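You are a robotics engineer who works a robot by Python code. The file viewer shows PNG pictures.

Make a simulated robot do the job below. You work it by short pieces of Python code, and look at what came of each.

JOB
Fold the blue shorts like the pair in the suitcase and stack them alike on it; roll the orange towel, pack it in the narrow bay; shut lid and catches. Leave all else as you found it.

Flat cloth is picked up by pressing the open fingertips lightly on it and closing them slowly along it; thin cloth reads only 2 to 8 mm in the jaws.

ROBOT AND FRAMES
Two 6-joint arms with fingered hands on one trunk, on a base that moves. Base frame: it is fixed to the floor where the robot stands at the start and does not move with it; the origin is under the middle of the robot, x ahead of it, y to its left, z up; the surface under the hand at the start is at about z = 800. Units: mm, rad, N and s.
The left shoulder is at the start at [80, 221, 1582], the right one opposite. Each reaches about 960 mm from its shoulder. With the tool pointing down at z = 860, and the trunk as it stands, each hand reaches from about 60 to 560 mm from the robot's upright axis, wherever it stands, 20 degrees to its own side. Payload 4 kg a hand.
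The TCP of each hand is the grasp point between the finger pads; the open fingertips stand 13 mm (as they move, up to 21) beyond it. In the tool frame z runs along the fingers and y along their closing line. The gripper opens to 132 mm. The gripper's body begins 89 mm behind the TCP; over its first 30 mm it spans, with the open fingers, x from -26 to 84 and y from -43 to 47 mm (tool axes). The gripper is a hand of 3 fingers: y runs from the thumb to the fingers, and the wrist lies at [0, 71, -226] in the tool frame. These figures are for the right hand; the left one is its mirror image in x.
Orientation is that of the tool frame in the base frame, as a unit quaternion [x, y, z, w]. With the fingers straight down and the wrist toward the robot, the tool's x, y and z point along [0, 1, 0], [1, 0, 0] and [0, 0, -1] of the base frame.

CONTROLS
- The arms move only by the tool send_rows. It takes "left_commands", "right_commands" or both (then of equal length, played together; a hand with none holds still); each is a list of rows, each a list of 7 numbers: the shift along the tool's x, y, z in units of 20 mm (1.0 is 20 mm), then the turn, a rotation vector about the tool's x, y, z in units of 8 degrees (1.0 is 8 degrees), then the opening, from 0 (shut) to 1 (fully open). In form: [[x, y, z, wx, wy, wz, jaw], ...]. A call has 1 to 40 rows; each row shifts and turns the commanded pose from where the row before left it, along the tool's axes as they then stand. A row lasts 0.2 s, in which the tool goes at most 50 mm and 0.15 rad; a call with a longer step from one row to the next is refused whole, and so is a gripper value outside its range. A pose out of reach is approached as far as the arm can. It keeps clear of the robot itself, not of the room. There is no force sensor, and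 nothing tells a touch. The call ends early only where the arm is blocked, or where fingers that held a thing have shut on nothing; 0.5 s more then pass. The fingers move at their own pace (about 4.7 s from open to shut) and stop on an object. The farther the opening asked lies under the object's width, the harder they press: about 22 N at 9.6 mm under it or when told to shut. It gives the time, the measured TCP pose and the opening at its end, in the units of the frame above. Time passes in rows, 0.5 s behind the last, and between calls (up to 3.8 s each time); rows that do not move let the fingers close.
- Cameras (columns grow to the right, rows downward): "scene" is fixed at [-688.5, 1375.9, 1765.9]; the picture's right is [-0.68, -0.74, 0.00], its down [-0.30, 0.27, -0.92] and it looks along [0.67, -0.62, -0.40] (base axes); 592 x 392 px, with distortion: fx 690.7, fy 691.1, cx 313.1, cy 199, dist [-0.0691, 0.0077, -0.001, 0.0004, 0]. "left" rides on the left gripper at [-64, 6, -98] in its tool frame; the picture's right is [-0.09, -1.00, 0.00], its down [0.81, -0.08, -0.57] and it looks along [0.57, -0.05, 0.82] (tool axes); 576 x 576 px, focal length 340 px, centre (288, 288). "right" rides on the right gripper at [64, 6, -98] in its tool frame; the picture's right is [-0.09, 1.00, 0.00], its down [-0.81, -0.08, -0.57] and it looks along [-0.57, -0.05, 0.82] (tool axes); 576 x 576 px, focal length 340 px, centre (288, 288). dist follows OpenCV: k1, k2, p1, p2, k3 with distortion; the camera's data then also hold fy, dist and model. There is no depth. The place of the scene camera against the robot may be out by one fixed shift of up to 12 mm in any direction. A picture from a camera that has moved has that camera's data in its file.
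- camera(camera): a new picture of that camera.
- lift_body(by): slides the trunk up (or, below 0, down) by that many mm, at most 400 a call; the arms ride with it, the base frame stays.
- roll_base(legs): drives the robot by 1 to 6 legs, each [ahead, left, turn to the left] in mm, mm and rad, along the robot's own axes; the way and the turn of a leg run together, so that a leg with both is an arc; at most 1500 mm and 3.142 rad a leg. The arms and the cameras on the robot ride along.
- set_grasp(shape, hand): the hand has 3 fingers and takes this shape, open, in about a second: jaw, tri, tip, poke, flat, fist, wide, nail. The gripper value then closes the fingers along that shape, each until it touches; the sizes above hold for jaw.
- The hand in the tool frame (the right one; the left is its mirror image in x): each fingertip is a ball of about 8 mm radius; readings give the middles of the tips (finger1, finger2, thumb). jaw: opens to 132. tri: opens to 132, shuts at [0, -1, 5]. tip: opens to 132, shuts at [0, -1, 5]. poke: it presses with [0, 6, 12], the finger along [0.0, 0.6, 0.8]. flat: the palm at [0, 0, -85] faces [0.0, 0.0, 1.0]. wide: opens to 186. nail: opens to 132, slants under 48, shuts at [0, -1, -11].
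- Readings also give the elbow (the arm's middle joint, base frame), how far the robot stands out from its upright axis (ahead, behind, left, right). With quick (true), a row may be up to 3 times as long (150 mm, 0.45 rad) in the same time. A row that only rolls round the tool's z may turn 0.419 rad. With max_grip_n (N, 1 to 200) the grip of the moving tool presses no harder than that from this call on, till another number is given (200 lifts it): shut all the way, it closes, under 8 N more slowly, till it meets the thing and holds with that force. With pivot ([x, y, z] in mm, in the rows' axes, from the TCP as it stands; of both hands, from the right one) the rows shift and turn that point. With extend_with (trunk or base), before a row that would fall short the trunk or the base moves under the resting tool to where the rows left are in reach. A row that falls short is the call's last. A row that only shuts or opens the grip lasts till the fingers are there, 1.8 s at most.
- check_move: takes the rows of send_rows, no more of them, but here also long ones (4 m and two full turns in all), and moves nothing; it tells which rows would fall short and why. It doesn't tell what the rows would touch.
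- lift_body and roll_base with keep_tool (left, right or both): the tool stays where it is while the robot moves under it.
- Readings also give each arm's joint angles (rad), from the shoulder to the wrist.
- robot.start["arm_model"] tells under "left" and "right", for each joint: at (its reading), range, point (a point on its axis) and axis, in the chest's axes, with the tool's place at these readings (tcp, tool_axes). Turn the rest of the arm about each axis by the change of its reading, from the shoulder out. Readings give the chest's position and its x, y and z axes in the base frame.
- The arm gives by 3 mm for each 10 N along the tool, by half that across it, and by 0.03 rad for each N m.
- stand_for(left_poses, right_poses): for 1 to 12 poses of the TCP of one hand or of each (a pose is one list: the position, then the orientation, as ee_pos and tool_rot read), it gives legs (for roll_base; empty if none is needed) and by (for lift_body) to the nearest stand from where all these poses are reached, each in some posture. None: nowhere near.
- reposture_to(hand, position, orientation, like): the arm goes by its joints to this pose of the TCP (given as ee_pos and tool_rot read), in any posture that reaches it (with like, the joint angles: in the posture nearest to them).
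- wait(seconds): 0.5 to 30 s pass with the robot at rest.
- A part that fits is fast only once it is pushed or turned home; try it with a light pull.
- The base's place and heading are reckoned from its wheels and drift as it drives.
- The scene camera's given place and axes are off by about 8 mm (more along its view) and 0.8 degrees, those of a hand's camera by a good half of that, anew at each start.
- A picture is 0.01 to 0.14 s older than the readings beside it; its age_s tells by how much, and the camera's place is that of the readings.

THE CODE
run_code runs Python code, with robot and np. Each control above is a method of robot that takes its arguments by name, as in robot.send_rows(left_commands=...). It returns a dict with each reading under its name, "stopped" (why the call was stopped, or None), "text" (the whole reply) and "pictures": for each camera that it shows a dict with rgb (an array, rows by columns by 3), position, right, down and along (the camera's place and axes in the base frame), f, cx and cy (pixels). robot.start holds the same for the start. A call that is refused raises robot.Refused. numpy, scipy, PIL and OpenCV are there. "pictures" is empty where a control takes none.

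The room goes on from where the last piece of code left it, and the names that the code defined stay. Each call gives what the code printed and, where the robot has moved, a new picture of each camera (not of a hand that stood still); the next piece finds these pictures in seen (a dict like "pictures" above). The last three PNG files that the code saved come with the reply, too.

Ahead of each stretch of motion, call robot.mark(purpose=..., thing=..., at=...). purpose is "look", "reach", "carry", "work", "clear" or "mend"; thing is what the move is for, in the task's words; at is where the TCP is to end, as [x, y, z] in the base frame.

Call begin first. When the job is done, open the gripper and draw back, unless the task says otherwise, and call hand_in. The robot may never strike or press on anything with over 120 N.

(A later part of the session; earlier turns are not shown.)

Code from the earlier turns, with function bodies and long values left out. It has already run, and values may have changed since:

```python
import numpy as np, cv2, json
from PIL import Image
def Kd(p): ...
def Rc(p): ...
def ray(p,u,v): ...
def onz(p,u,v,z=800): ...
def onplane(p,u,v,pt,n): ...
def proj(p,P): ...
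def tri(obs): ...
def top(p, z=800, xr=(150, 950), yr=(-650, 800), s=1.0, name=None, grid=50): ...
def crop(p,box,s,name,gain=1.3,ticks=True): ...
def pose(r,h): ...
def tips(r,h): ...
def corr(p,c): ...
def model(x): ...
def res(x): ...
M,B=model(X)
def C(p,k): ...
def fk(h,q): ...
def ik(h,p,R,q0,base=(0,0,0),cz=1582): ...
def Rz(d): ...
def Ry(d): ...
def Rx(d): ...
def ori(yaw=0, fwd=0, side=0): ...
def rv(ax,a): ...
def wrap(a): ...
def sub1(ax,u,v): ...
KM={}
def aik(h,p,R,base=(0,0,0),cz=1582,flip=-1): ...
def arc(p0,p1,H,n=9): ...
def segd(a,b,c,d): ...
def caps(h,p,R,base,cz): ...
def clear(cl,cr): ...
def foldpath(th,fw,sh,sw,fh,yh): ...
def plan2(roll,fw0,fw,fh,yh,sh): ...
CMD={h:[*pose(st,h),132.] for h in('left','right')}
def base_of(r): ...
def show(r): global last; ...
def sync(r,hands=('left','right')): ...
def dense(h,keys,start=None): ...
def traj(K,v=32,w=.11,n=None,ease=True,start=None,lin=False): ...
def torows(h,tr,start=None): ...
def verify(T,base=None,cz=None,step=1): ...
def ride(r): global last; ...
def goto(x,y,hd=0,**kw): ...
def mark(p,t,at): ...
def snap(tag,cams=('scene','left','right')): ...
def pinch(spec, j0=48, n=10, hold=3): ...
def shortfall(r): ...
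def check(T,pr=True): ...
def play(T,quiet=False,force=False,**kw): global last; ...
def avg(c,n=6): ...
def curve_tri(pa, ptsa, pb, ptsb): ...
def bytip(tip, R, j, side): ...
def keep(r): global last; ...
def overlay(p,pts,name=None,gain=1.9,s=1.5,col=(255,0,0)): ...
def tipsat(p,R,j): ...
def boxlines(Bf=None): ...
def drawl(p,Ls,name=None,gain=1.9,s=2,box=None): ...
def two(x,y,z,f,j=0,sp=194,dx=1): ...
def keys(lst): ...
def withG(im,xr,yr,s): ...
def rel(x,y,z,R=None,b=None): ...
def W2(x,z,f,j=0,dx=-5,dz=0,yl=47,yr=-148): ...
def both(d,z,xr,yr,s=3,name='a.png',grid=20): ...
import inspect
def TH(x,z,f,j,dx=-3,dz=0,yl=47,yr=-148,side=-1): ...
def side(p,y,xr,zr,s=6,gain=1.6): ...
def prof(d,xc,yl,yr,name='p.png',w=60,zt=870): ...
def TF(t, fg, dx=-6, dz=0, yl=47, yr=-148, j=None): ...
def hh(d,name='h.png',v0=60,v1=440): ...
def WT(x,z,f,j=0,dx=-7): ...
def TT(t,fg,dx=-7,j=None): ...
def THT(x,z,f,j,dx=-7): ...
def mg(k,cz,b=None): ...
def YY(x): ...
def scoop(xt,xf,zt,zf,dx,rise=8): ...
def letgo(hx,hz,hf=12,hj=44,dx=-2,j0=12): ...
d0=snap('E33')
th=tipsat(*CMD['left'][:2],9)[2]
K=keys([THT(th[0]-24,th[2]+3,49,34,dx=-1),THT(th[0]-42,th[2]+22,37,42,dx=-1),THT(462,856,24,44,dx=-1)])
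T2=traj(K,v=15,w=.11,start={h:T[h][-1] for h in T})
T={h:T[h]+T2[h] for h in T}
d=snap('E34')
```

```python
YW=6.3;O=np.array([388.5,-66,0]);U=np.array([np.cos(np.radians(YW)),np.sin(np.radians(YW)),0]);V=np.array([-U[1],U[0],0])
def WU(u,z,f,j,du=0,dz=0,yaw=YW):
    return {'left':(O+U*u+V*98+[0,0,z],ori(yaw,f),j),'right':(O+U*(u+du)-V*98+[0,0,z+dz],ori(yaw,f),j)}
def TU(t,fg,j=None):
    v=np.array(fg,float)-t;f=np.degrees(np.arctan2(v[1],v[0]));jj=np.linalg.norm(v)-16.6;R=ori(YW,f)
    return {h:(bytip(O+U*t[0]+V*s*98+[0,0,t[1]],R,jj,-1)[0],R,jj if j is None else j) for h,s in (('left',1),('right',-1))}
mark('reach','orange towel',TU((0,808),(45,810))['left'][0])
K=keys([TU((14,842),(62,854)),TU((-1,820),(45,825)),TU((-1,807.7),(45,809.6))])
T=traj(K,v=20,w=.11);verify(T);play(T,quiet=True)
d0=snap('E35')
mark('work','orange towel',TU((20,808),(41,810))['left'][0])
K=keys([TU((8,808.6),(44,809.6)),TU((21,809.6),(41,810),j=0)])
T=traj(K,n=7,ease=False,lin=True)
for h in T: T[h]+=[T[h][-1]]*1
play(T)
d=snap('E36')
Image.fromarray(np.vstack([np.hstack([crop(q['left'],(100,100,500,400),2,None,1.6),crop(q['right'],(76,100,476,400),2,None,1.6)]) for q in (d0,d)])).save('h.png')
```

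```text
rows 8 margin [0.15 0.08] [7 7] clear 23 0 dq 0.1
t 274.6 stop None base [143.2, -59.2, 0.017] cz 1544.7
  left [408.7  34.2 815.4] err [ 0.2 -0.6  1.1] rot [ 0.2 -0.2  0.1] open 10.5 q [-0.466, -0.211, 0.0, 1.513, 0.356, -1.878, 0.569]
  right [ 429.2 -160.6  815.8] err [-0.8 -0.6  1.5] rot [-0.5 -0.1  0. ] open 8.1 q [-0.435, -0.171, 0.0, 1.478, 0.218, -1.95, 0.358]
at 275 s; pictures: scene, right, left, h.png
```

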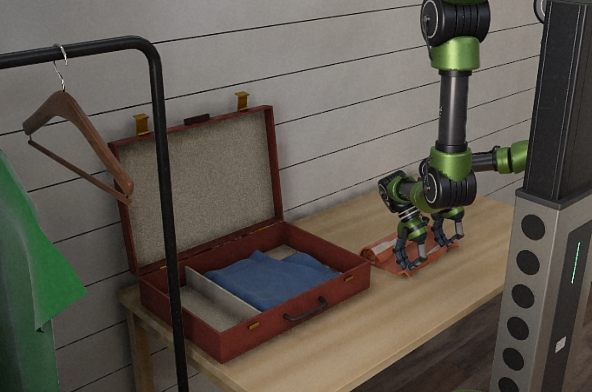

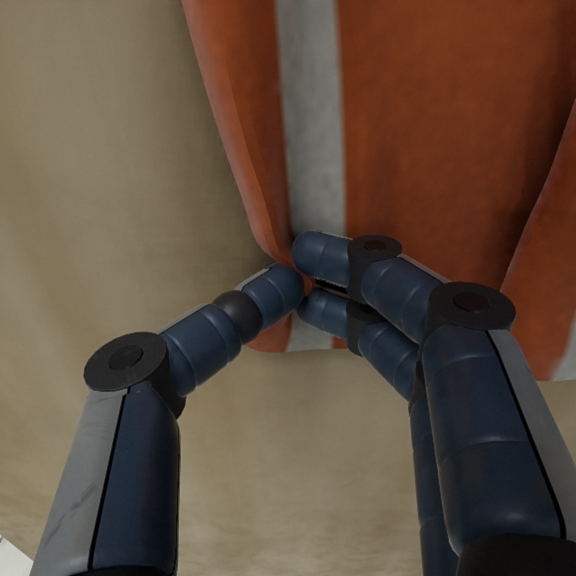

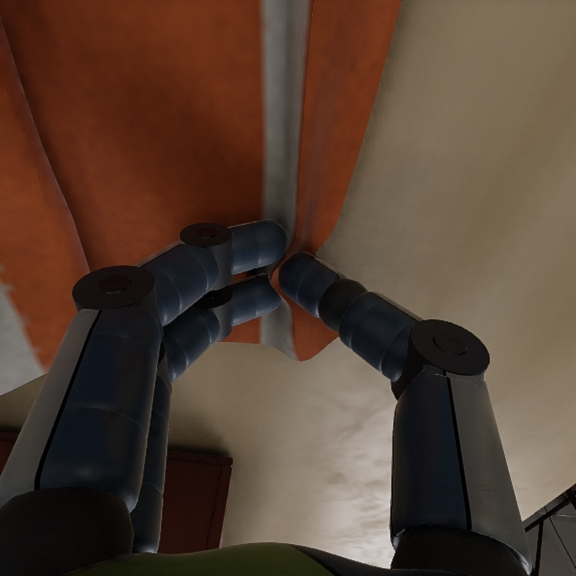

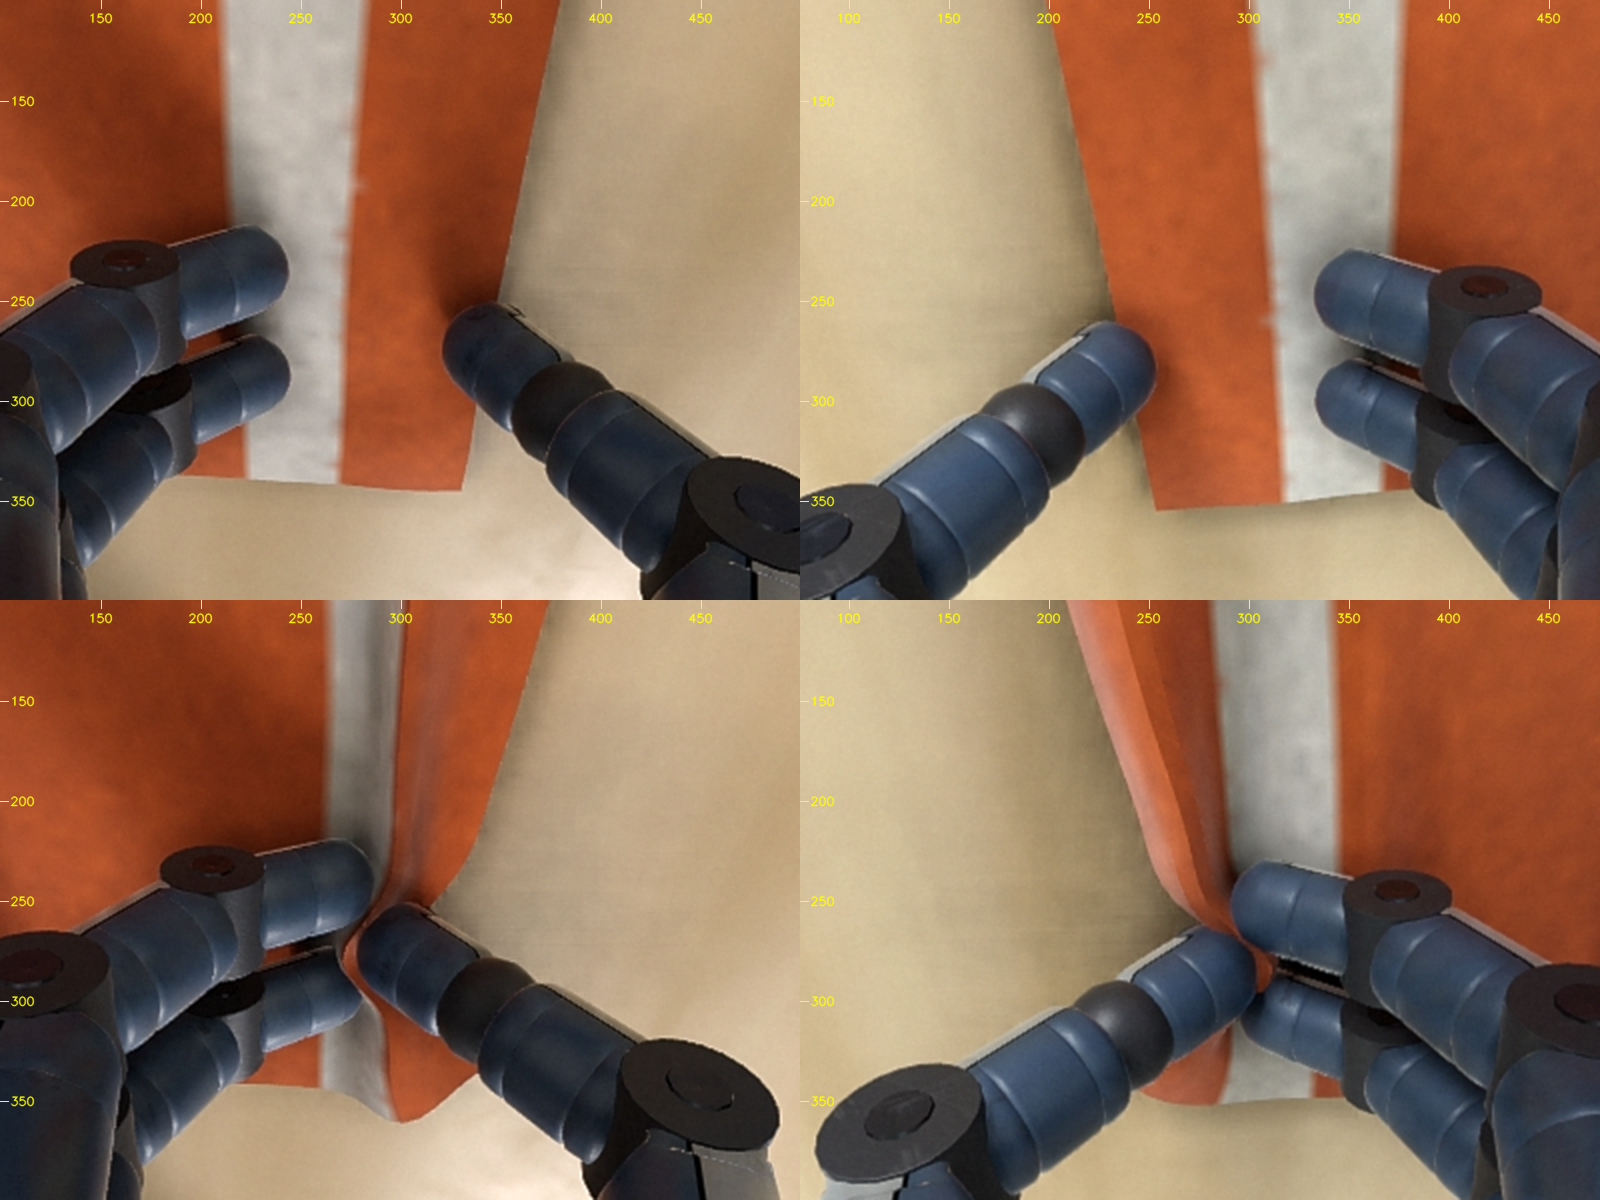

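```python
mark('work','orange towel',WU(180,864,12,0)['left'][0])
K=keys([WU(48,848,12,0),WU(84,880,20,0),WU(125,888,22,0),WU(160,876,18,0,dz=-4),WU(182,864,12,0,du=3,dz=-9)])
T=traj(K,v=20,w=.11);verify(T);play(T)
d=snap('E37');hh(d)
crop(avg('scene'),(330,200,450,280),9,'s.png');
```

```text
rows 12 margin [0.08 0.07] [11  0] clear 24 0 dq 0.11
t 277.8 stop None base [143.2, -59.2, 0.017] cz 1544.7
  left [558.   51.4 865.4] err [-0.6  0.   1.4] rot [-0.1  0.   0.1] open 9.9 q [-0.298, -0.01, 0.0, 1.492, 0.213, -1.927, 0.414]
  right [ 582.9 -143.9  855.7] err [-0.2 -0.8  0.7] rot [-0.2 -0.   0. ] open 7.8 q [-0.351, 0.075, 0.0, 1.367, 0.105, -1.918, 0.278]
at 278 s; pictures: scene, right, left, h.png, s.png
```

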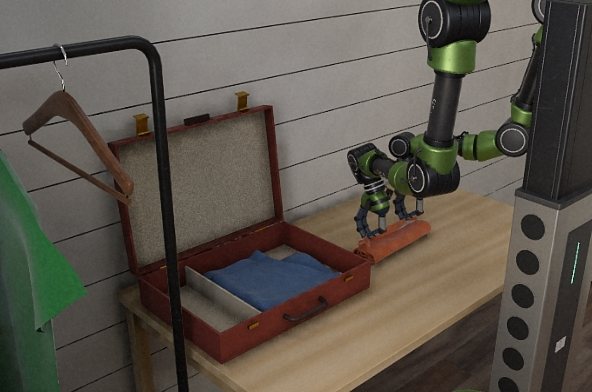

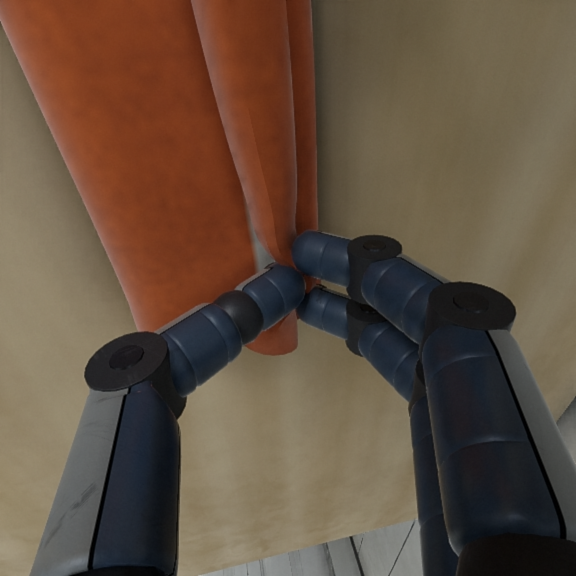

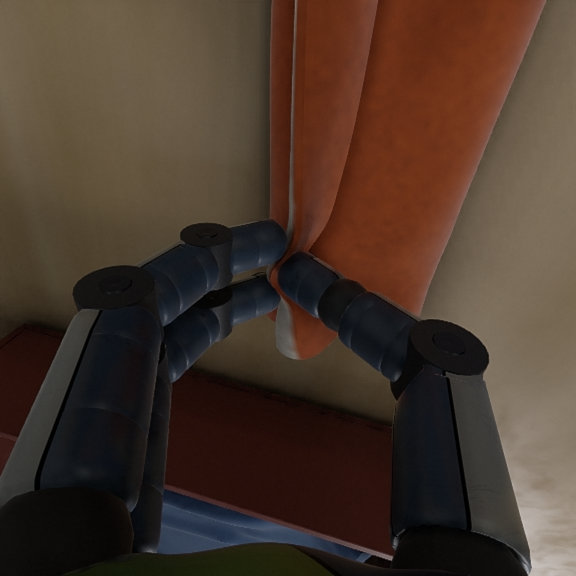

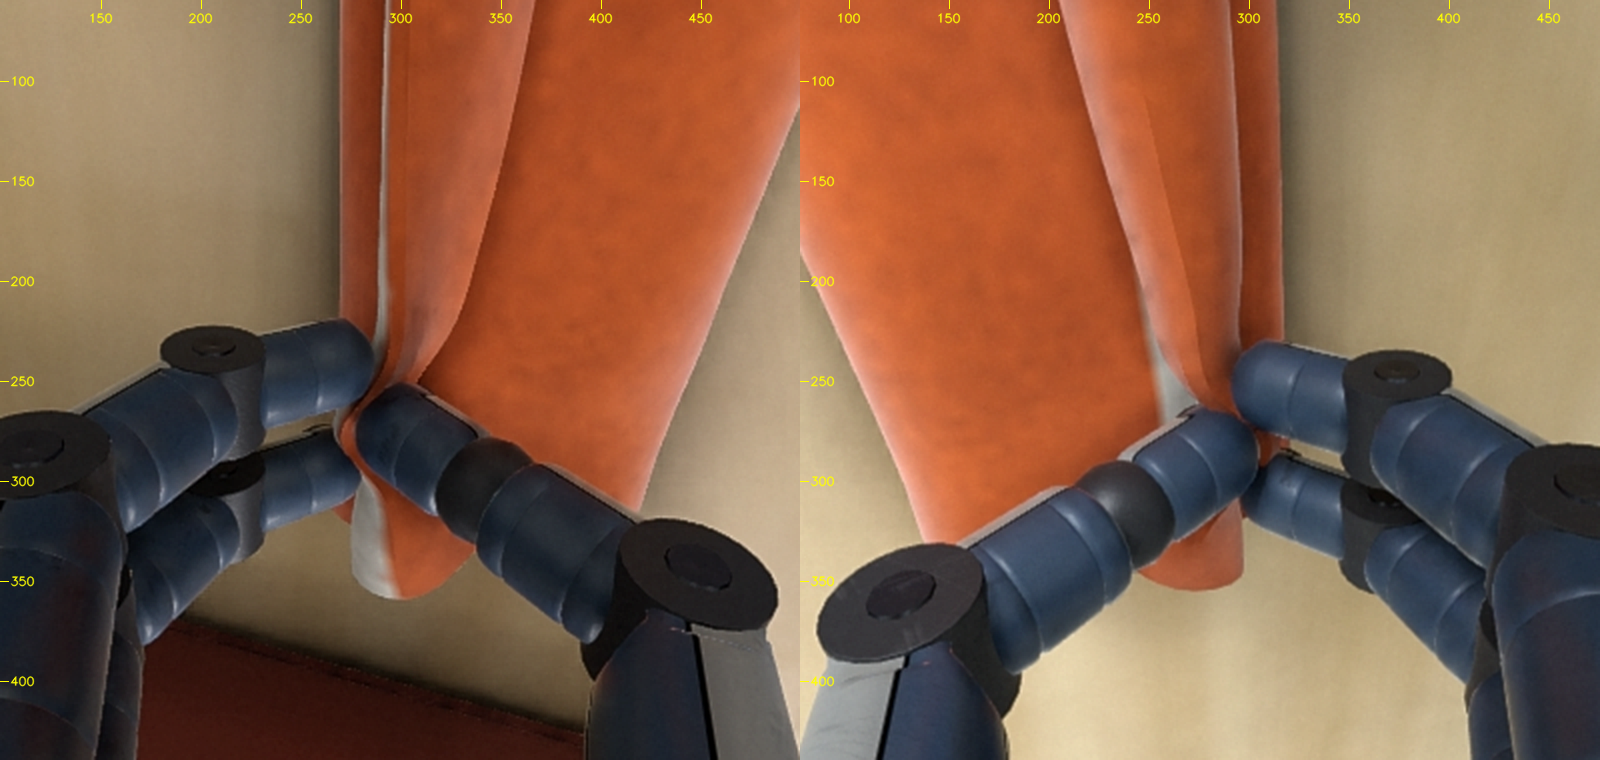

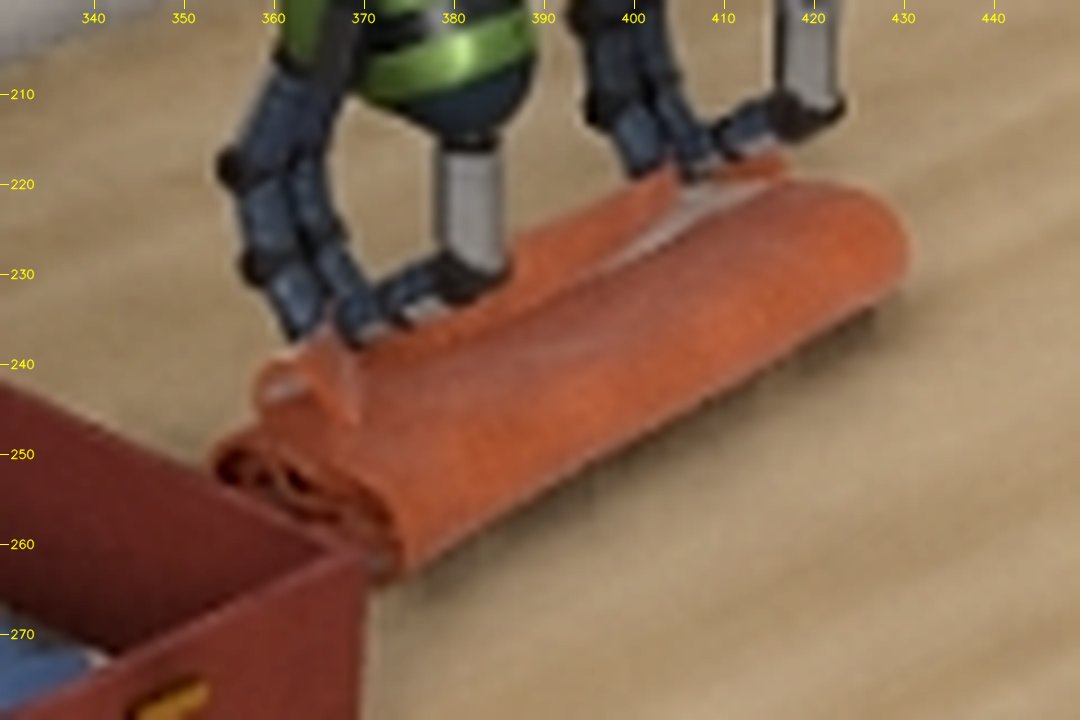

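```python
mark('work','orange towel',WU(228,850,8,0)['left'][0])
K=keys([WU(190,857,11,14,du=2,dz=-6),WU(208,852,9,26,du=1,dz=-4),WU(230,849,8,34,du=0,dz=-3),WU(236,866,13,46),WU(222,890,22,58)])
T=traj(K,n=13,ease=True);verify(T);play(T)
d=snap('E38')
both(d,820,(460,660),(-240,130),s=3,name='a.png')
crop(avg('scene'),(330,200,450,280),9,'s.png');
print(KM['left']['rg'])
```

```text
rows 13 margin [0.09 0.09] [2 0] clear 24 7 dq 0.07
t 281.0 stop None base [143.2, -59.2, 0.017] cz 1544.7
  left [599.1  55.8 891. ] err [0.7 0.  1. ] rot [0.  0.1 0.1] open 57.0 q [-0.288, -0.026, 0.0, 1.587, 0.155, -1.84, 0.389]
  right [ 620.  -139.3  890.4] err [ 0.1 -0.3  0.4] rot [-0.1  0.1 -0. ] open 57.3 q [-0.363, 0.052, 0.0, 1.497, 0.049, -1.866, 0.291]
[[-1.87  1.87]
 [-1.15  2.16]
 [ 0.    0.  ]
 [ 0.03  2.57]
 [-2.86  2.86]
 [-2.01  2.01]
 [-3.    3.  ]]
at 281 s; pictures: scene, right, left, a.png, s.png
```

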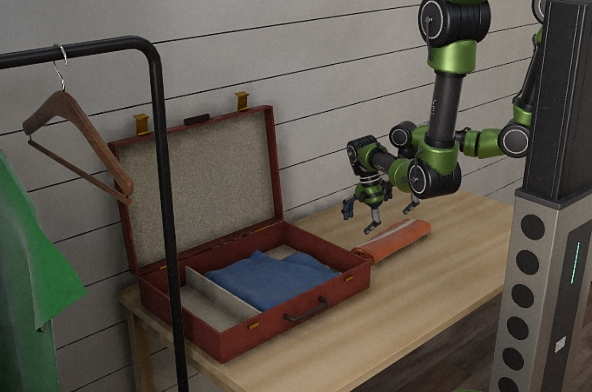

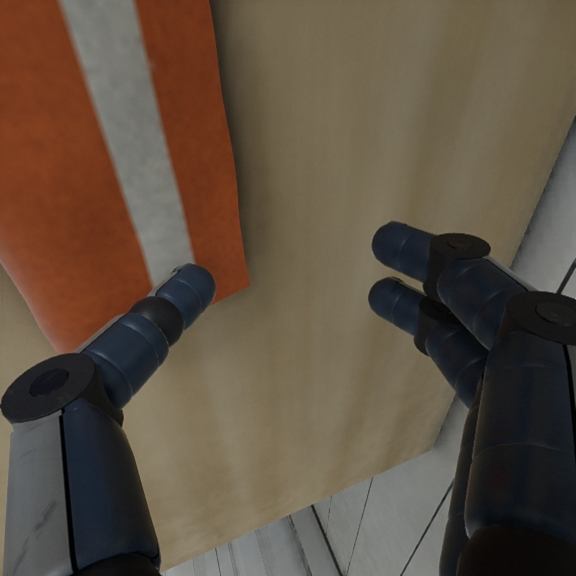

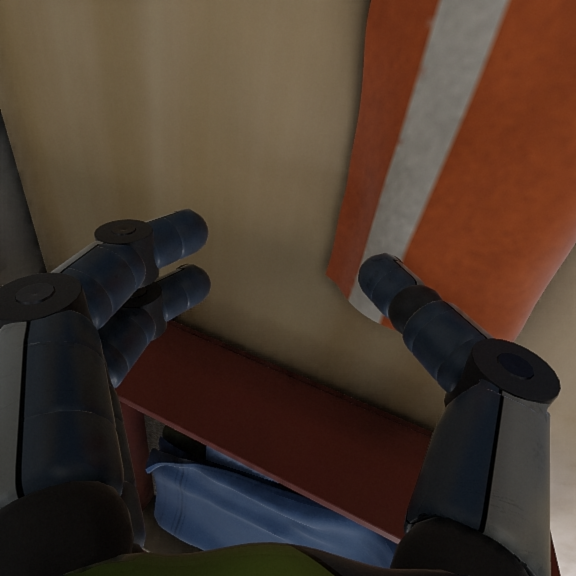

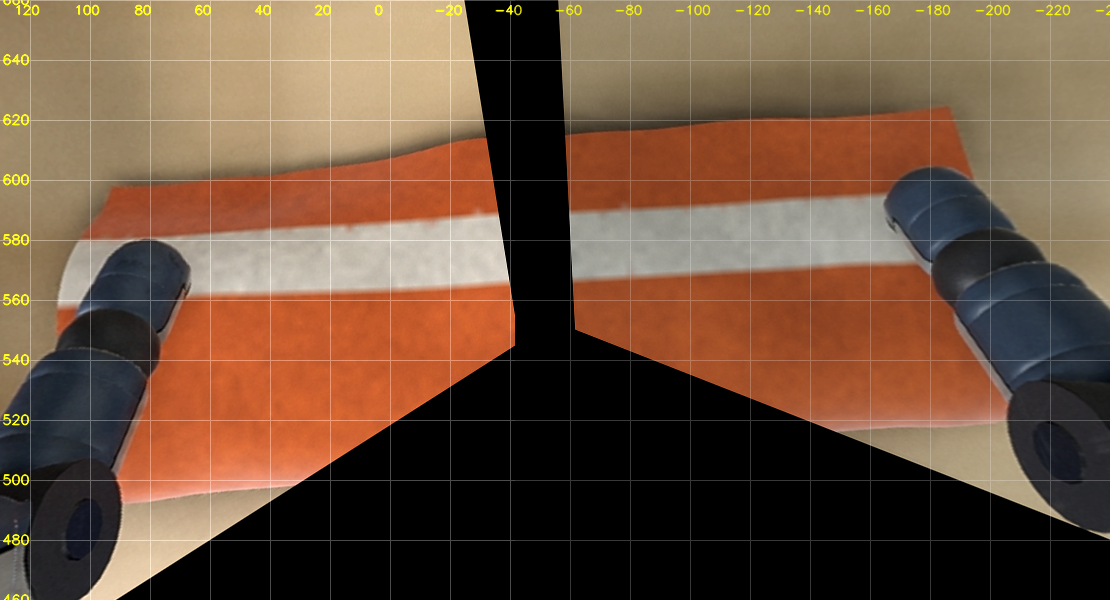

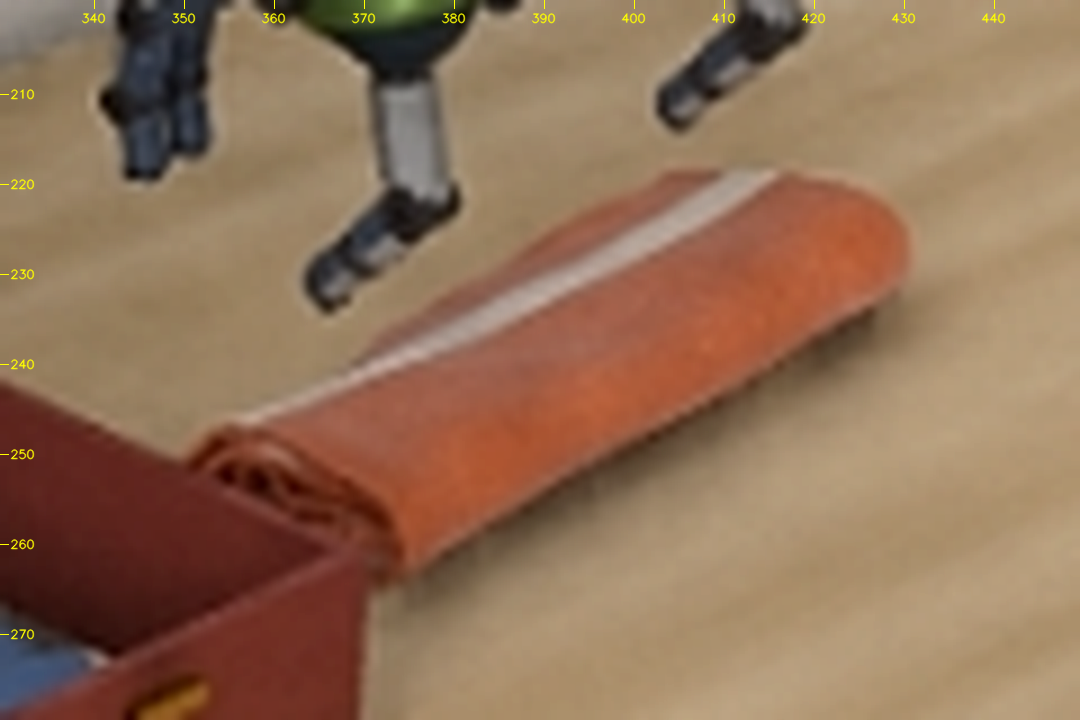

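```python
print(M)
for base in ((143,-59,0),(143,330,0),(100,386,0),(60,386,0),(143,250,0.3)):
  for cz in (1545,1587):
    for yaw in (90,-90):
        out=[]
        for z in (830,880,920,950):
            q,m,el,W=aik('left',(578,610,z),ori(yaw,0),base,cz);out.append(round(float(m),2))
        print(base,cz,yaw,out,'el',el.round(),'W',W.round(),q.round(2))
```

```text
{'cx': np.float64(581.3279440547127), 'cy': np.float64(434.38745522270546), 'yaw': np.float64(1.4739262958358101), 'hx': np.float64(174.71844287785223), 'hy': np.float64(248.2185024588064), 'z0': np.float64(801.3784730286305), 'zt': np.float64(883.6058742296187), 'zf': np.float64(808.892212317382), 'yd': np.float64(111.40885543839198), 'zd': np.float64(866.5397466579552), 'gx': np.float64(717.2870811835573), 'gy': np.float64(334.74846857865424), 'gz': np.float64(815.0615517403786), 'n1x': np.float64(438.2303055656751), 'n1y': np.float64(63.70252123360378), 'n2x': np.float64(448.4867976478239), 'n2y': np.float64(-505.9459783988497), 'crx': np.float64(445.22005826546535), 'cry': np.float64(-224.6913065980491)}
(143, -59, 0) 1545 90 [-0.77, -0.47, -0.25, -0.09] el [ 406.  431. 1353.] W [ 578.  681. 1176.] [ 0.97  0.94  0.    0.21  0.38 -1.74  0.55]
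(143, -59, 0) 1545 -90 [0.07, 0.41, 0.66, 0.74] el [ 343.  290. 1210.] W [ 578.  539. 1176.] [ 0.81  0.38  0.    1.2  -0.52 -1.09 -2.26]
(143, -59, 0) 1587 90 [-1.03, -0.72, -0.48, -0.31] el [ 401.  423. 1380.] W [ 578.  681. 1176.] [ 0.97  0.89  0.    0.21  0.37 -1.7   0.54]
(143, -59, 0) 1587 -90 [-0.22, 0.13, 0.39, 0.58] el [ 348.  296. 1256.] W [ 578.  539. 1176.] [ 0.82  0.41  0.    1.04 -0.56 -0.98 -2.18]
(143, 330, 0) 1545 90 [0.4, 0.27, 0.18, 0.11] el [ 255.  563. 1168.] W [ 578.  681. 1176.] [ 0.35 -0.01  0.    1.71  0.69 -1.9   1.39]
(143, 330, 0) 1545 -90 [0.58, 0.47, 0.38, 0.31] el [ 234.  551. 1167.] W [ 578.  539. 1176.] [-0.03 -0.07  0.    1.77 -0.7  -1.7  -1.63]
(143, 330, 0) 1587 90 [0.51, 0.38, 0.28, 0.21] el [ 256.  564. 1210.] W [ 578.  681. 1176.] [ 0.35 -0.01  0.    1.58  0.67 -1.8   1.31]
(143, 330, 0) 1587 -90 [0.69, 0.56, 0.47, 0.4] el [ 236.  551. 1209.] W [ 578.  539. 1176.] [-0.03 -0.07  0.    1.65 -0.7  -1.6  -1.55]
(100, 386, 0) 1545 90 [0.51, 0.39, 0.29, 0.23] el [ 240.  619. 1171.] W [ 578.  681. 1176.] [ 0.18  0.06  0.    1.63  0.7  -1.78  1.51]
(100, 386, 0) 1545 -90 [0.52, 0.39, 0.3, 0.23] el [ 239.  597. 1171.] W [ 578.  539. 1176.] [-0.17  0.06  0.    1.63 -0.7  -1.77 -1.52]
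(100, 386, 0) 1587 90 [0.52, 0.49, 0.39, 0.32] el [ 242.  619. 1214.] W [ 578.  681. 1176.] [ 0.18  0.07  0.    1.5   0.69 -1.69  1.43]
(100, 386, 0) 1587 -90 [0.52, 0.5, 0.4, 0.33] el [ 241.  597. 1214.] W [ 578.  539. 1176.] [-0.17  0.06  0.    1.5  -0.69 -1.68 -1.44]
(60, 386, 0) 1545 90 [0.55, 0.42, 0.32, 0.26] el [ 239.  624. 1180.] W [ 578.  681. 1176.] [ 0.17  0.17  0.    1.5   0.7  -1.75  1.51]
(60, 386, 0) 1545 -90 [0.56, 0.43, 0.33, 0.26] el [ 238.  592. 1180.] W [ 578.  539. 1176.] [-0.15  0.17  0.    1.5  -0.7  -1.74 -1.52]
(60, 386, 0) 1587 90 [0.27, 0.53, 0.42, 0.35] el [ 242.  625. 1223.] W [ 578.  681. 1176.] [ 0.17  0.18  0.    1.36  0.69 -1.66  1.43]
(60, 386, 0) 1587 -90 [0.27, 0.54, 0.43, 0.36] el [ 241.  592. 1223.] W [ 578.  539. 1176.] [-0.15  0.17  0.    1.37 -0.69 -1.65 -1.43]
(143, 250, 0.3) 1545 90 [0.42, 0.28, 0.17, 0.1] el [ 266.  537. 1187.] W [ 578.  681. 1176.] [ 0.13  0.23  0.    1.41  0.66 -1.9   1.28]
(143, 250, 0.3) 1545 -90 [0.7, 0.6, 0.5, 0.43] el [ 237.  496. 1176.] W [ 578.  539. 1176.] [-0.17  0.12  0.    1.55 -0.69 -1.57 -1.74]
(143, 250, 0.3) 1587 90 [0.12, 0.4, 0.28, 0.2] el [ 269.  539. 1231.] W [ 578.  681. 1176.] [ 0.13  0.24  0.    1.27  0.64 -1.8   1.2 ]
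(143, 250, 0.3) 1587 -90 [0.38, 0.7, 0.6, 0.53] el [ 239.  496. 1219.] W [ 578.  539. 1176.] [-0.17  0.13  0.    1.42 -0.69 -1.48 -1.66]
at 281 s; pictures: none, as the robot has not moved
```

```python
SA=avg('scene');S=C(SA,'scene')
crop(SA,(95,80,295,170),8,'s.png',1.5)
crop(SA,(110,200,300,320),7,'s2.png',1.7)
crop(SA,(215,85,290,125),20,'s3.png',1.7);
```

```text
at 281 s; pictures: s.png, s2.png, s3.png
```

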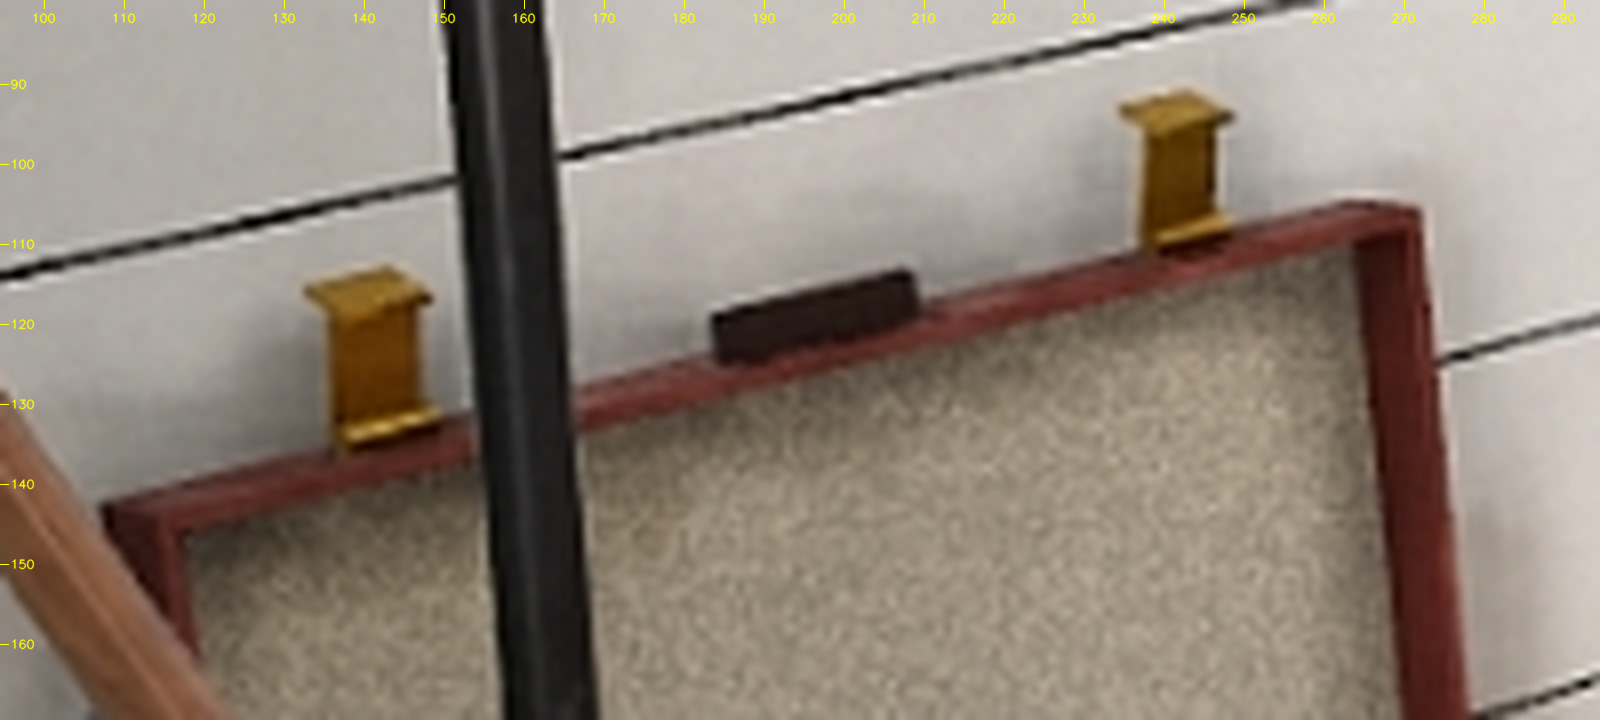

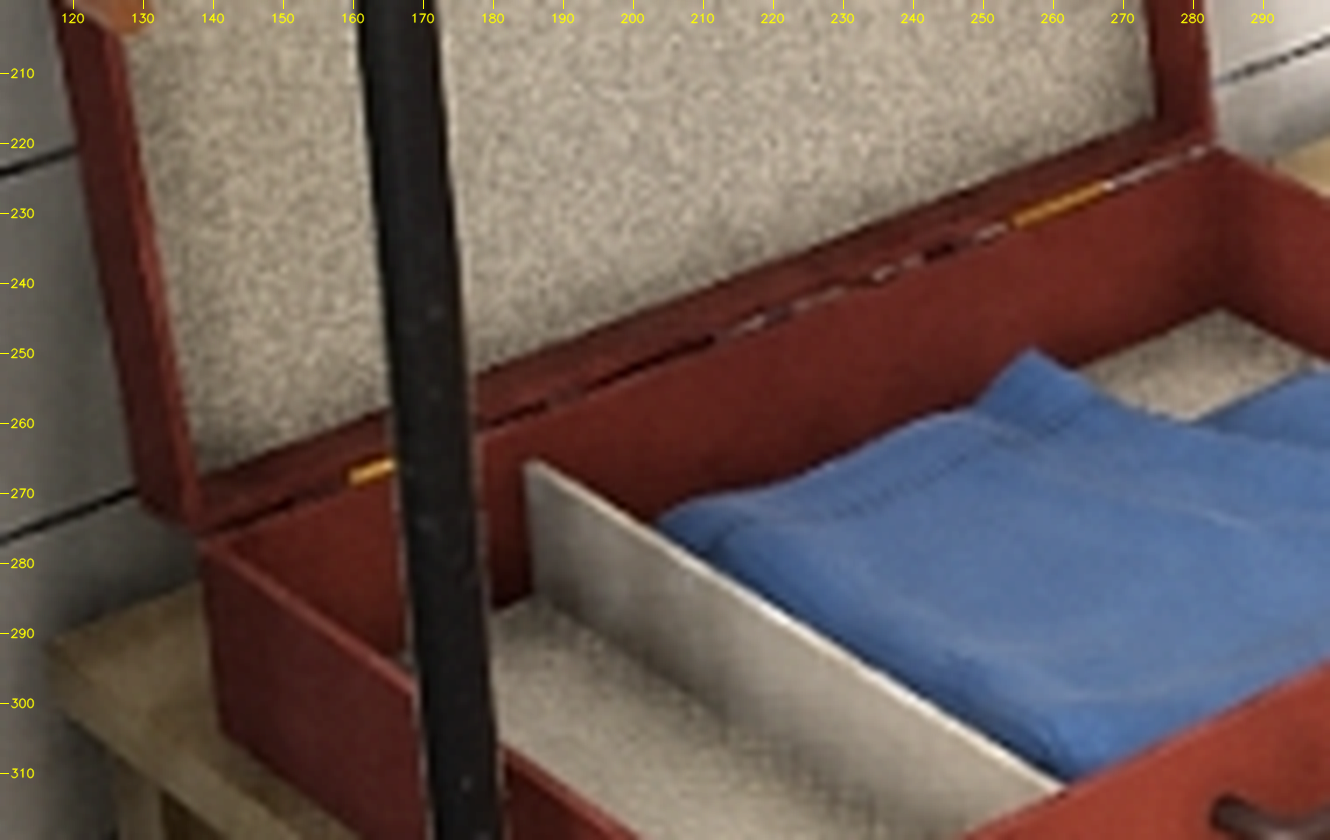

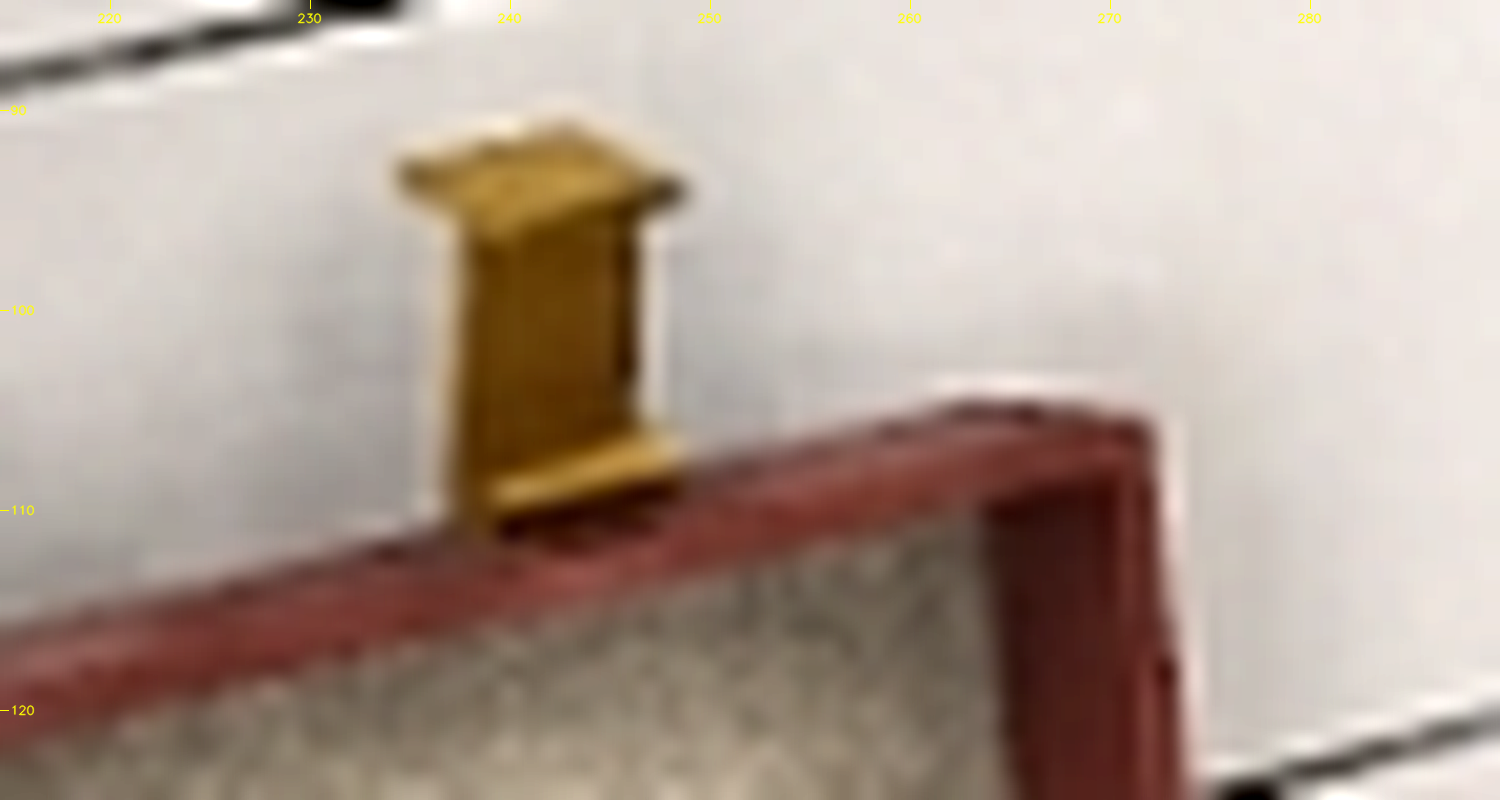

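```python
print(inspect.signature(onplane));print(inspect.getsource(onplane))
yw=np.radians(M['yaw']);EA=np.array([np.cos(yw),np.sin(yw),0]);EB=np.array([-np.sin(yw),np.cos(yw),0])
def toB(p): p=np.array(p)-[M['cx'],M['cy'],0];return np.array([p@EA,p@EB,p[2]])
def ray(p,uv):
    a=onz(p,uv,0);a=np.array(a,float).reshape(-1)[:3];o=np.array(p['position'],float);v=a-o;return o,v/np.linalg.norm(v)
def hit(p,uv,P0,n):
    o,v=ray(p,uv);return o+v*((np.array(P0)-o)@n)/(v@n)
for nm,uv,b in (('top rim L',(115.5,143.5),1),('top outer L',(107,142.8),1),('bot outer L',(129.5,271),1),('bot rim L',(137.5,276.5),1),('top rim R',(272,105.5),-1),('top outer R',(264,104.3),-1),('bot rim R',(283.5,220),-1)):
    print(nm,toB(hit(S,uv,B(0,b*M['hy'],0),EB)).round(1))
```

```text
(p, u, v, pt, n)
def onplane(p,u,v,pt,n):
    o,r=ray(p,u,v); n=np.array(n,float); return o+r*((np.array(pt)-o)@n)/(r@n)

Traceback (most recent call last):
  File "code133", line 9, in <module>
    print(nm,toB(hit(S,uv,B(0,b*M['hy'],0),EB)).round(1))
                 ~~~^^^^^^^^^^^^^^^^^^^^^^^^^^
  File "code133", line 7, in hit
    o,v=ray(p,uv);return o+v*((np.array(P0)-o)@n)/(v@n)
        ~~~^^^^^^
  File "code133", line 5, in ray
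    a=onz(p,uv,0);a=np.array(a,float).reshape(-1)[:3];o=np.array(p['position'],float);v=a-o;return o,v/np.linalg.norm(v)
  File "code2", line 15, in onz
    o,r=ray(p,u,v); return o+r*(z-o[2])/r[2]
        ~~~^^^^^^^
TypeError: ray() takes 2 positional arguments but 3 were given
at 281 s; pictures: none, as the robot has not moved
```

```python
import linecache,re
src=''.join(linecache.getlines('code2'))
m_=re.search(r'def ray\(.*?(?=\ndef )',src,re.S);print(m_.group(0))
alls=[(k,''.join(linecache.getlines(k))) for k in list(linecache.cache) if str(k).startswith('code')]
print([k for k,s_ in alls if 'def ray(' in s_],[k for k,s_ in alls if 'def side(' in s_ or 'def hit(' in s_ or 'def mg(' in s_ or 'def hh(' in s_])
exec(m_.group(0))
def hit(p,uv,P0,n): return onplane(p,uv[0],uv[1],P0,n)
for nm,uv,b in (('top rim L',(115.5,143.5),1),('top outer L',(107,142.8),1),('bot outer L',(129.5,271),1),('bot rim L',(137.5,276.5),1),('top rim R',(272,105.5),-1),('top outer R',(264,104.3),-1),('bot rim R',(283.5,220),-1)):
    print(nm,toB(hit(S,uv,B(0,b*M['hy'],0),EB)).round(1))
```

```text
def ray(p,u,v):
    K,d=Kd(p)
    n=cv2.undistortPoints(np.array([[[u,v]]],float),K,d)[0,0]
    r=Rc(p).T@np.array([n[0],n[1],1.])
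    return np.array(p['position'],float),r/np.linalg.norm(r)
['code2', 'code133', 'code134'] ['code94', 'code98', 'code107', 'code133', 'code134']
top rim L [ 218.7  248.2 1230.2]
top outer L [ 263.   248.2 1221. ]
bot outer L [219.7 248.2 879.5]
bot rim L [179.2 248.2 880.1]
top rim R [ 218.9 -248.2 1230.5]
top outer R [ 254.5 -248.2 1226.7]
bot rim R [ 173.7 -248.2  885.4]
at 281 s; pictures: none, as the robot has not moved
```

```python
HA,HZ=176.,884.
def LD(r,n,b,ang):
    t=np.radians(ang);return B(HA-r*np.cos(t)+n*np.sin(t),b,HZ+r*np.sin(t)+n*np.cos(t))
def toL(p,ang=97):
    a,b,z=toB(p);t=np.radians(ang);a-=HA;z-=HZ;return np.array([-a*np.cos(t)+z*np.sin(t),a*np.sin(t)+z*np.cos(t),b])
er=LD(1,0,0,97)-LD(0,0,0,97);en=LD(0,1,0,97)-LD(0,0,0,97)
for nm,uv in (('tab LB',(185.3,125)),('tab RB',(209.3,119)),('tab LBback',(183.5,124)),('catchL',(137.5,135.8)),('catchL2',(149,132.5)),('catchR',(238.5,111)),('catchR2',(248.7,108.3))):
    print(nm,toL(hit(S,uv,LD(349,0,0,97),er)).round(1))
for nm,uv,b in (('tab LT',(185,119.3),42),('tab RT',(208.5,113.3),-42),('tab LTb',(183,118.6),42),('cL top fl',(137.6,119.6),185),('cL top bl',(132.5,115.8),185),('cL top fr',(148.6,116.6),150),('cR fl',(239.5,96.3),-150),('cR bl',(234.2,93.2),-150),('cR fr',(249,94),-185),('cR br',(243,90.7),-185)):
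    print(nm,toL(hit(S,uv,B(0,b,0),EB)).round(1))
for h,base in (('left',(100,370,0)),('left',(40,370,0)),('left',(-10,370,0)),('right',(100,370,0)),('right',(40,386,0)),('right',(-10,386,0))):
    for off in (0,15,30):
        out=[]
        for ang in (97,85,70,50,30,15,0):
            f=90-ang+off;q,m,el,W=aik(h,LD(358,20,0,ang),ori(0,min(f,100)),base,1587);out.append(round(float(m),2))
        print(h,base,off,out,el.round(),W.round())
```

```text
tab LB [349.   16.4  36.4]
tab RB [349.   19.  -42.4]
tab LBback [349.   32.6  31.4]
catchL [349.   24.3 174. ]
catchL2 [349.   30.  137.5]
catchR [ 349.    31.2 -151. ]
catchR2 [ 349.    34.6 -190.3]
tab LT [366.4   5.1  42. ]
tab RT [364.7  18.9 -42. ]
tab LTb [367.4  14.3  42. ]
cL top fl [395.7  -9.6 185. ]
cL top bl [403.1  13.2 185. ]
cL top fr [395.6  -2.5 150. ]
cR fl [ 391.7   17.8 -150. ]
cR bl [ 398.7   40.7 -150. ]
cR fr [ 391.9   19.5 -185. ]
cR br [ 399.5   45.5 -185. ]
left (100, 370, 0) 0 [-0.48, -0.56, -0.6, -0.23, 0.34, 0.52, 0.25] [ 183.  674. 1217.] [174. 430. 975.]
left (100, 370, 0) 15 [-0.26, -0.48, -0.41, 0.1, 0.45, 0.36, 0.2] [ 184.  634. 1211.] [165. 430. 934.]
left (100, 370, 0) 30 [-0.26, -0.32, -0.15, 0.25, 0.61, 0.31, 0.2] [ 184.  634. 1211.] [165. 430. 934.]
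left (40, 370, 0) 0 [-1.06, -0.33, -0.5, -0.2, 0.42, 0.68, 0.61] [  96.  663. 1216.] [174. 430. 975.]
left (40, 370, 0) 15 [-0.46, -0.33, -0.33, 0.11, 0.5, 0.71, 0.47] [ 110.  628. 1210.] [165. 430. 934.]
left (40, 370, 0) 30 [-0.02, -0.21, -0.09, 0.36, 0.65, 0.66, 0.47] [ 110.  628. 1210.] [165. 430. 934.]
left (-10, 370, 0) 0 [-1.54, -0.33, -0.4, -0.17, 0.49, 0.75, 0.79] [  39.  639. 1213.] [174. 430. 975.]
left (-10, 370, 0) 15 [-0.94, -0.16, -0.25, 0.13, 0.57, 0.77, 0.41] [  60.  609. 1209.] [165. 430. 934.]
left (-10, 370, 0) 30 [-0.34, -0.09, -0.02, 0.47, 0.71, 0.81, 0.41] [  60.  609. 1209.] [165. 430. 934.]
right (100, 370, 0) 0 [-0.87, -0.35, -0.46, -0.19, 0.34, 0.43, 0.27] [ 179.  178. 1210.] [174. 430. 975.]
right (100, 370, 0) 15 [-0.3, -0.32, -0.31, 0.06, 0.51, 0.34, 0.1] [ 175.  236. 1218.] [165. 430. 934.]
right (100, 370, 0) 30 [-0.07, -0.2, -0.1, 0.32, 0.48, 0.3, 0.1] [ 175.  236. 1218.] [165. 430. 934.]
right (40, 386, 0) 0 [-1.37, -0.2, -0.38, -0.16, 0.4, 0.65, 0.5] [ 123.  183. 1209.] [174. 430. 975.]
right (40, 386, 0) 15 [-0.79, -0.18, -0.24, 0.1, 0.62, 0.56, 0.15] [ 131.  233. 1215.] [165. 430. 934.]
right (40, 386, 0) 30 [-0.22, -0.1, -0.03, 0.38, 0.7, 0.53, 0.15] [ 131.  233. 1215.] [165. 430. 934.]
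right (-10, 386, 0) 0 [-1.84, -0.66, -0.28, -0.12, 0.43, 0.8, 0.46] [  82.  196. 1210.] [174. 430. 975.]
right (-10, 386, 0) 15 [-1.26, -0.09, -0.16, 0.13, 0.68, 0.73, 0.1] [  99.  247. 1219.] [165. 430. 934.]
right (-10, 386, 0) 30 [-0.68, 0.04, 0.04, 0.43, 0.84, 0.7, 0.1] [  99.  247. 1219.] [165. 430. 934.]
at 281 s; pictures: none, as the robot has not moved
```

```python
mark('reach','orange towel',O+U*157-V*3+[0,0,822])
r=robot.lift_body(by=40,keep_tool='left');show(r);sync(r);last=r
pm=lambda u,z:O+U*u-V*3+[0,0,z]
pr,Rr=rel(340,-270,1000,ori(0,45))
K={'left':[(O+U*185+V*55+[0,0,890],ori(YW,16),76),(pm(157,868),ori(YW,6),88),(pm(157.5,845),ori(YW,1),88)],
   'right':[((590,-230,950),ori(3,30),50),((520,-310,985),ori(0,41),42),(pr,Rr,40)]}
T=traj(K,v=24,w=.1);verify(T);play(T)
d=snap('E39')
top(C(d['left'],'left'),820,(460,660),(-200,110),s=3,name='a.png',grid=20);
print(pm(157,0),pm(105,0),pm(209,0))
```

```text
t 282.4 stop None base [143.2, -59.2, 0.017] cz 1585.3
  left [599.   55.9 890.5] err [0.6 0.1 0.5] rot [0.  0.1 0.1] open 57.0 q [-0.288, -0.007, 0.0, 1.443, 0.152, -1.717, 0.37]
  right [ 619.3 -139.8  930.1] err [-0.6 -0.8 40.1] rot [-0.1  0.1 -0. ] open 57.3 q [-0.363, 0.051, 0.0, 1.496, 0.049, -1.864, 0.291]
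rows 12 margin [0.19 0.15] [6 0] clear 38 0 dq 0.12
CHECK: right hand would fall short: row 12 (row 12: the arm would meet the robot's body; short by 9.0 mm and 0.017 rad; no clear posture reaches the last pose from here; it does with the base -71.0 mm ahead and 71.0 to the left; it does with the tool turned by [0.0, 0.262, 0.0] rad about the base axes; with extend_with the robot looks for a place from which the rows are in reach)
Traceback (most recent call last):
  File "code136", line 7, in <module>
    T=traj(K,v=24,w=.1);verify(T);play(T)
                                  ~~~~^^^
  File "code26", line 14, in play
    if not force and not check(Ti): raise RuntimeError('not played')
                                    ^^^^^^^^^^^^^^^^^^^^^^^^^^^^^^^^
RuntimeError: not played
at 282 s; pictures: scene, right
```

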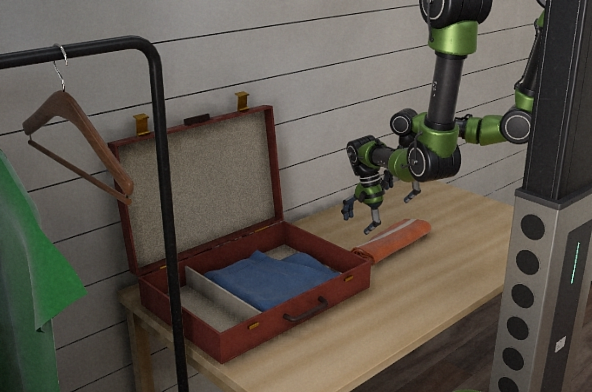

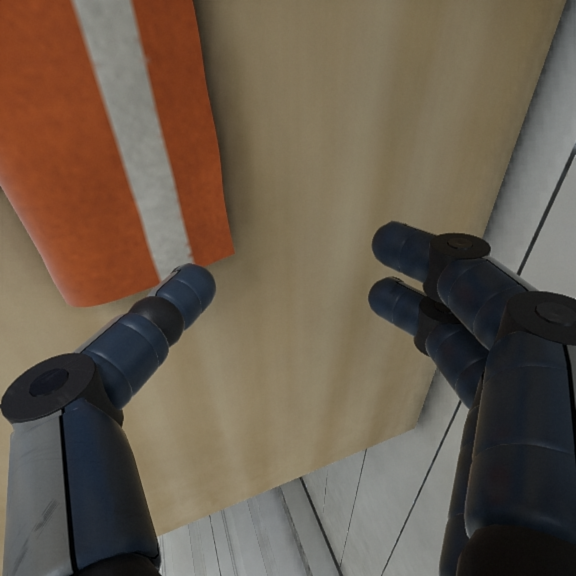

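```python
pr,Rr=rel(460,-215,1005,ori(0,40))
K={'left':[(O+U*185+V*55+[0,0,890],ori(YW,16),76),(pm(157,868),ori(YW,6),88),(pm(157.5,850),ori(YW,2),88)],
   'right':[((615,-205,962),ori(4,30),52),((609,-255,995),ori(1,38),46),(pr,Rr,44)]}
T=traj(K,v=22,w=.1);verify(T);play(T)
d=snap('E39')
top(C(d['left'],'left'),820,(460,660),(-200,110),s=3,name='a.png',grid=20);
print(pm(157,0),pm(105,0),pm(209,0))
```

```text
rows 9 margin [0.19 0.15] [5 0] clear 38 0 dq 0.12
t 284.8 stop None base [143.2, -59.2, 0.017] cz 1585.4
  left [545.  -52.4 850.3] err [-0.4 -0.7  0.3] rot [-0.  -0.3  0. ] open 87.0 q [-0.511, 0.239, 0.0, 0.988, 0.367, -1.778, 0.576]
  right [ 606.7 -266.4 1005.7] err [-0.1 -0.1  0.7] rot [-0.2 -0.1 -0.1] open 43.8 q [-0.026, -0.26, 0.0, 1.974, -0.003, -1.712, 0.028]
[544.88 -51.75   0.  ] [493.2  -57.46   0.  ] [596.57 -46.05   0.  ]
at 285 s; pictures: scene, right, left, a.png
```

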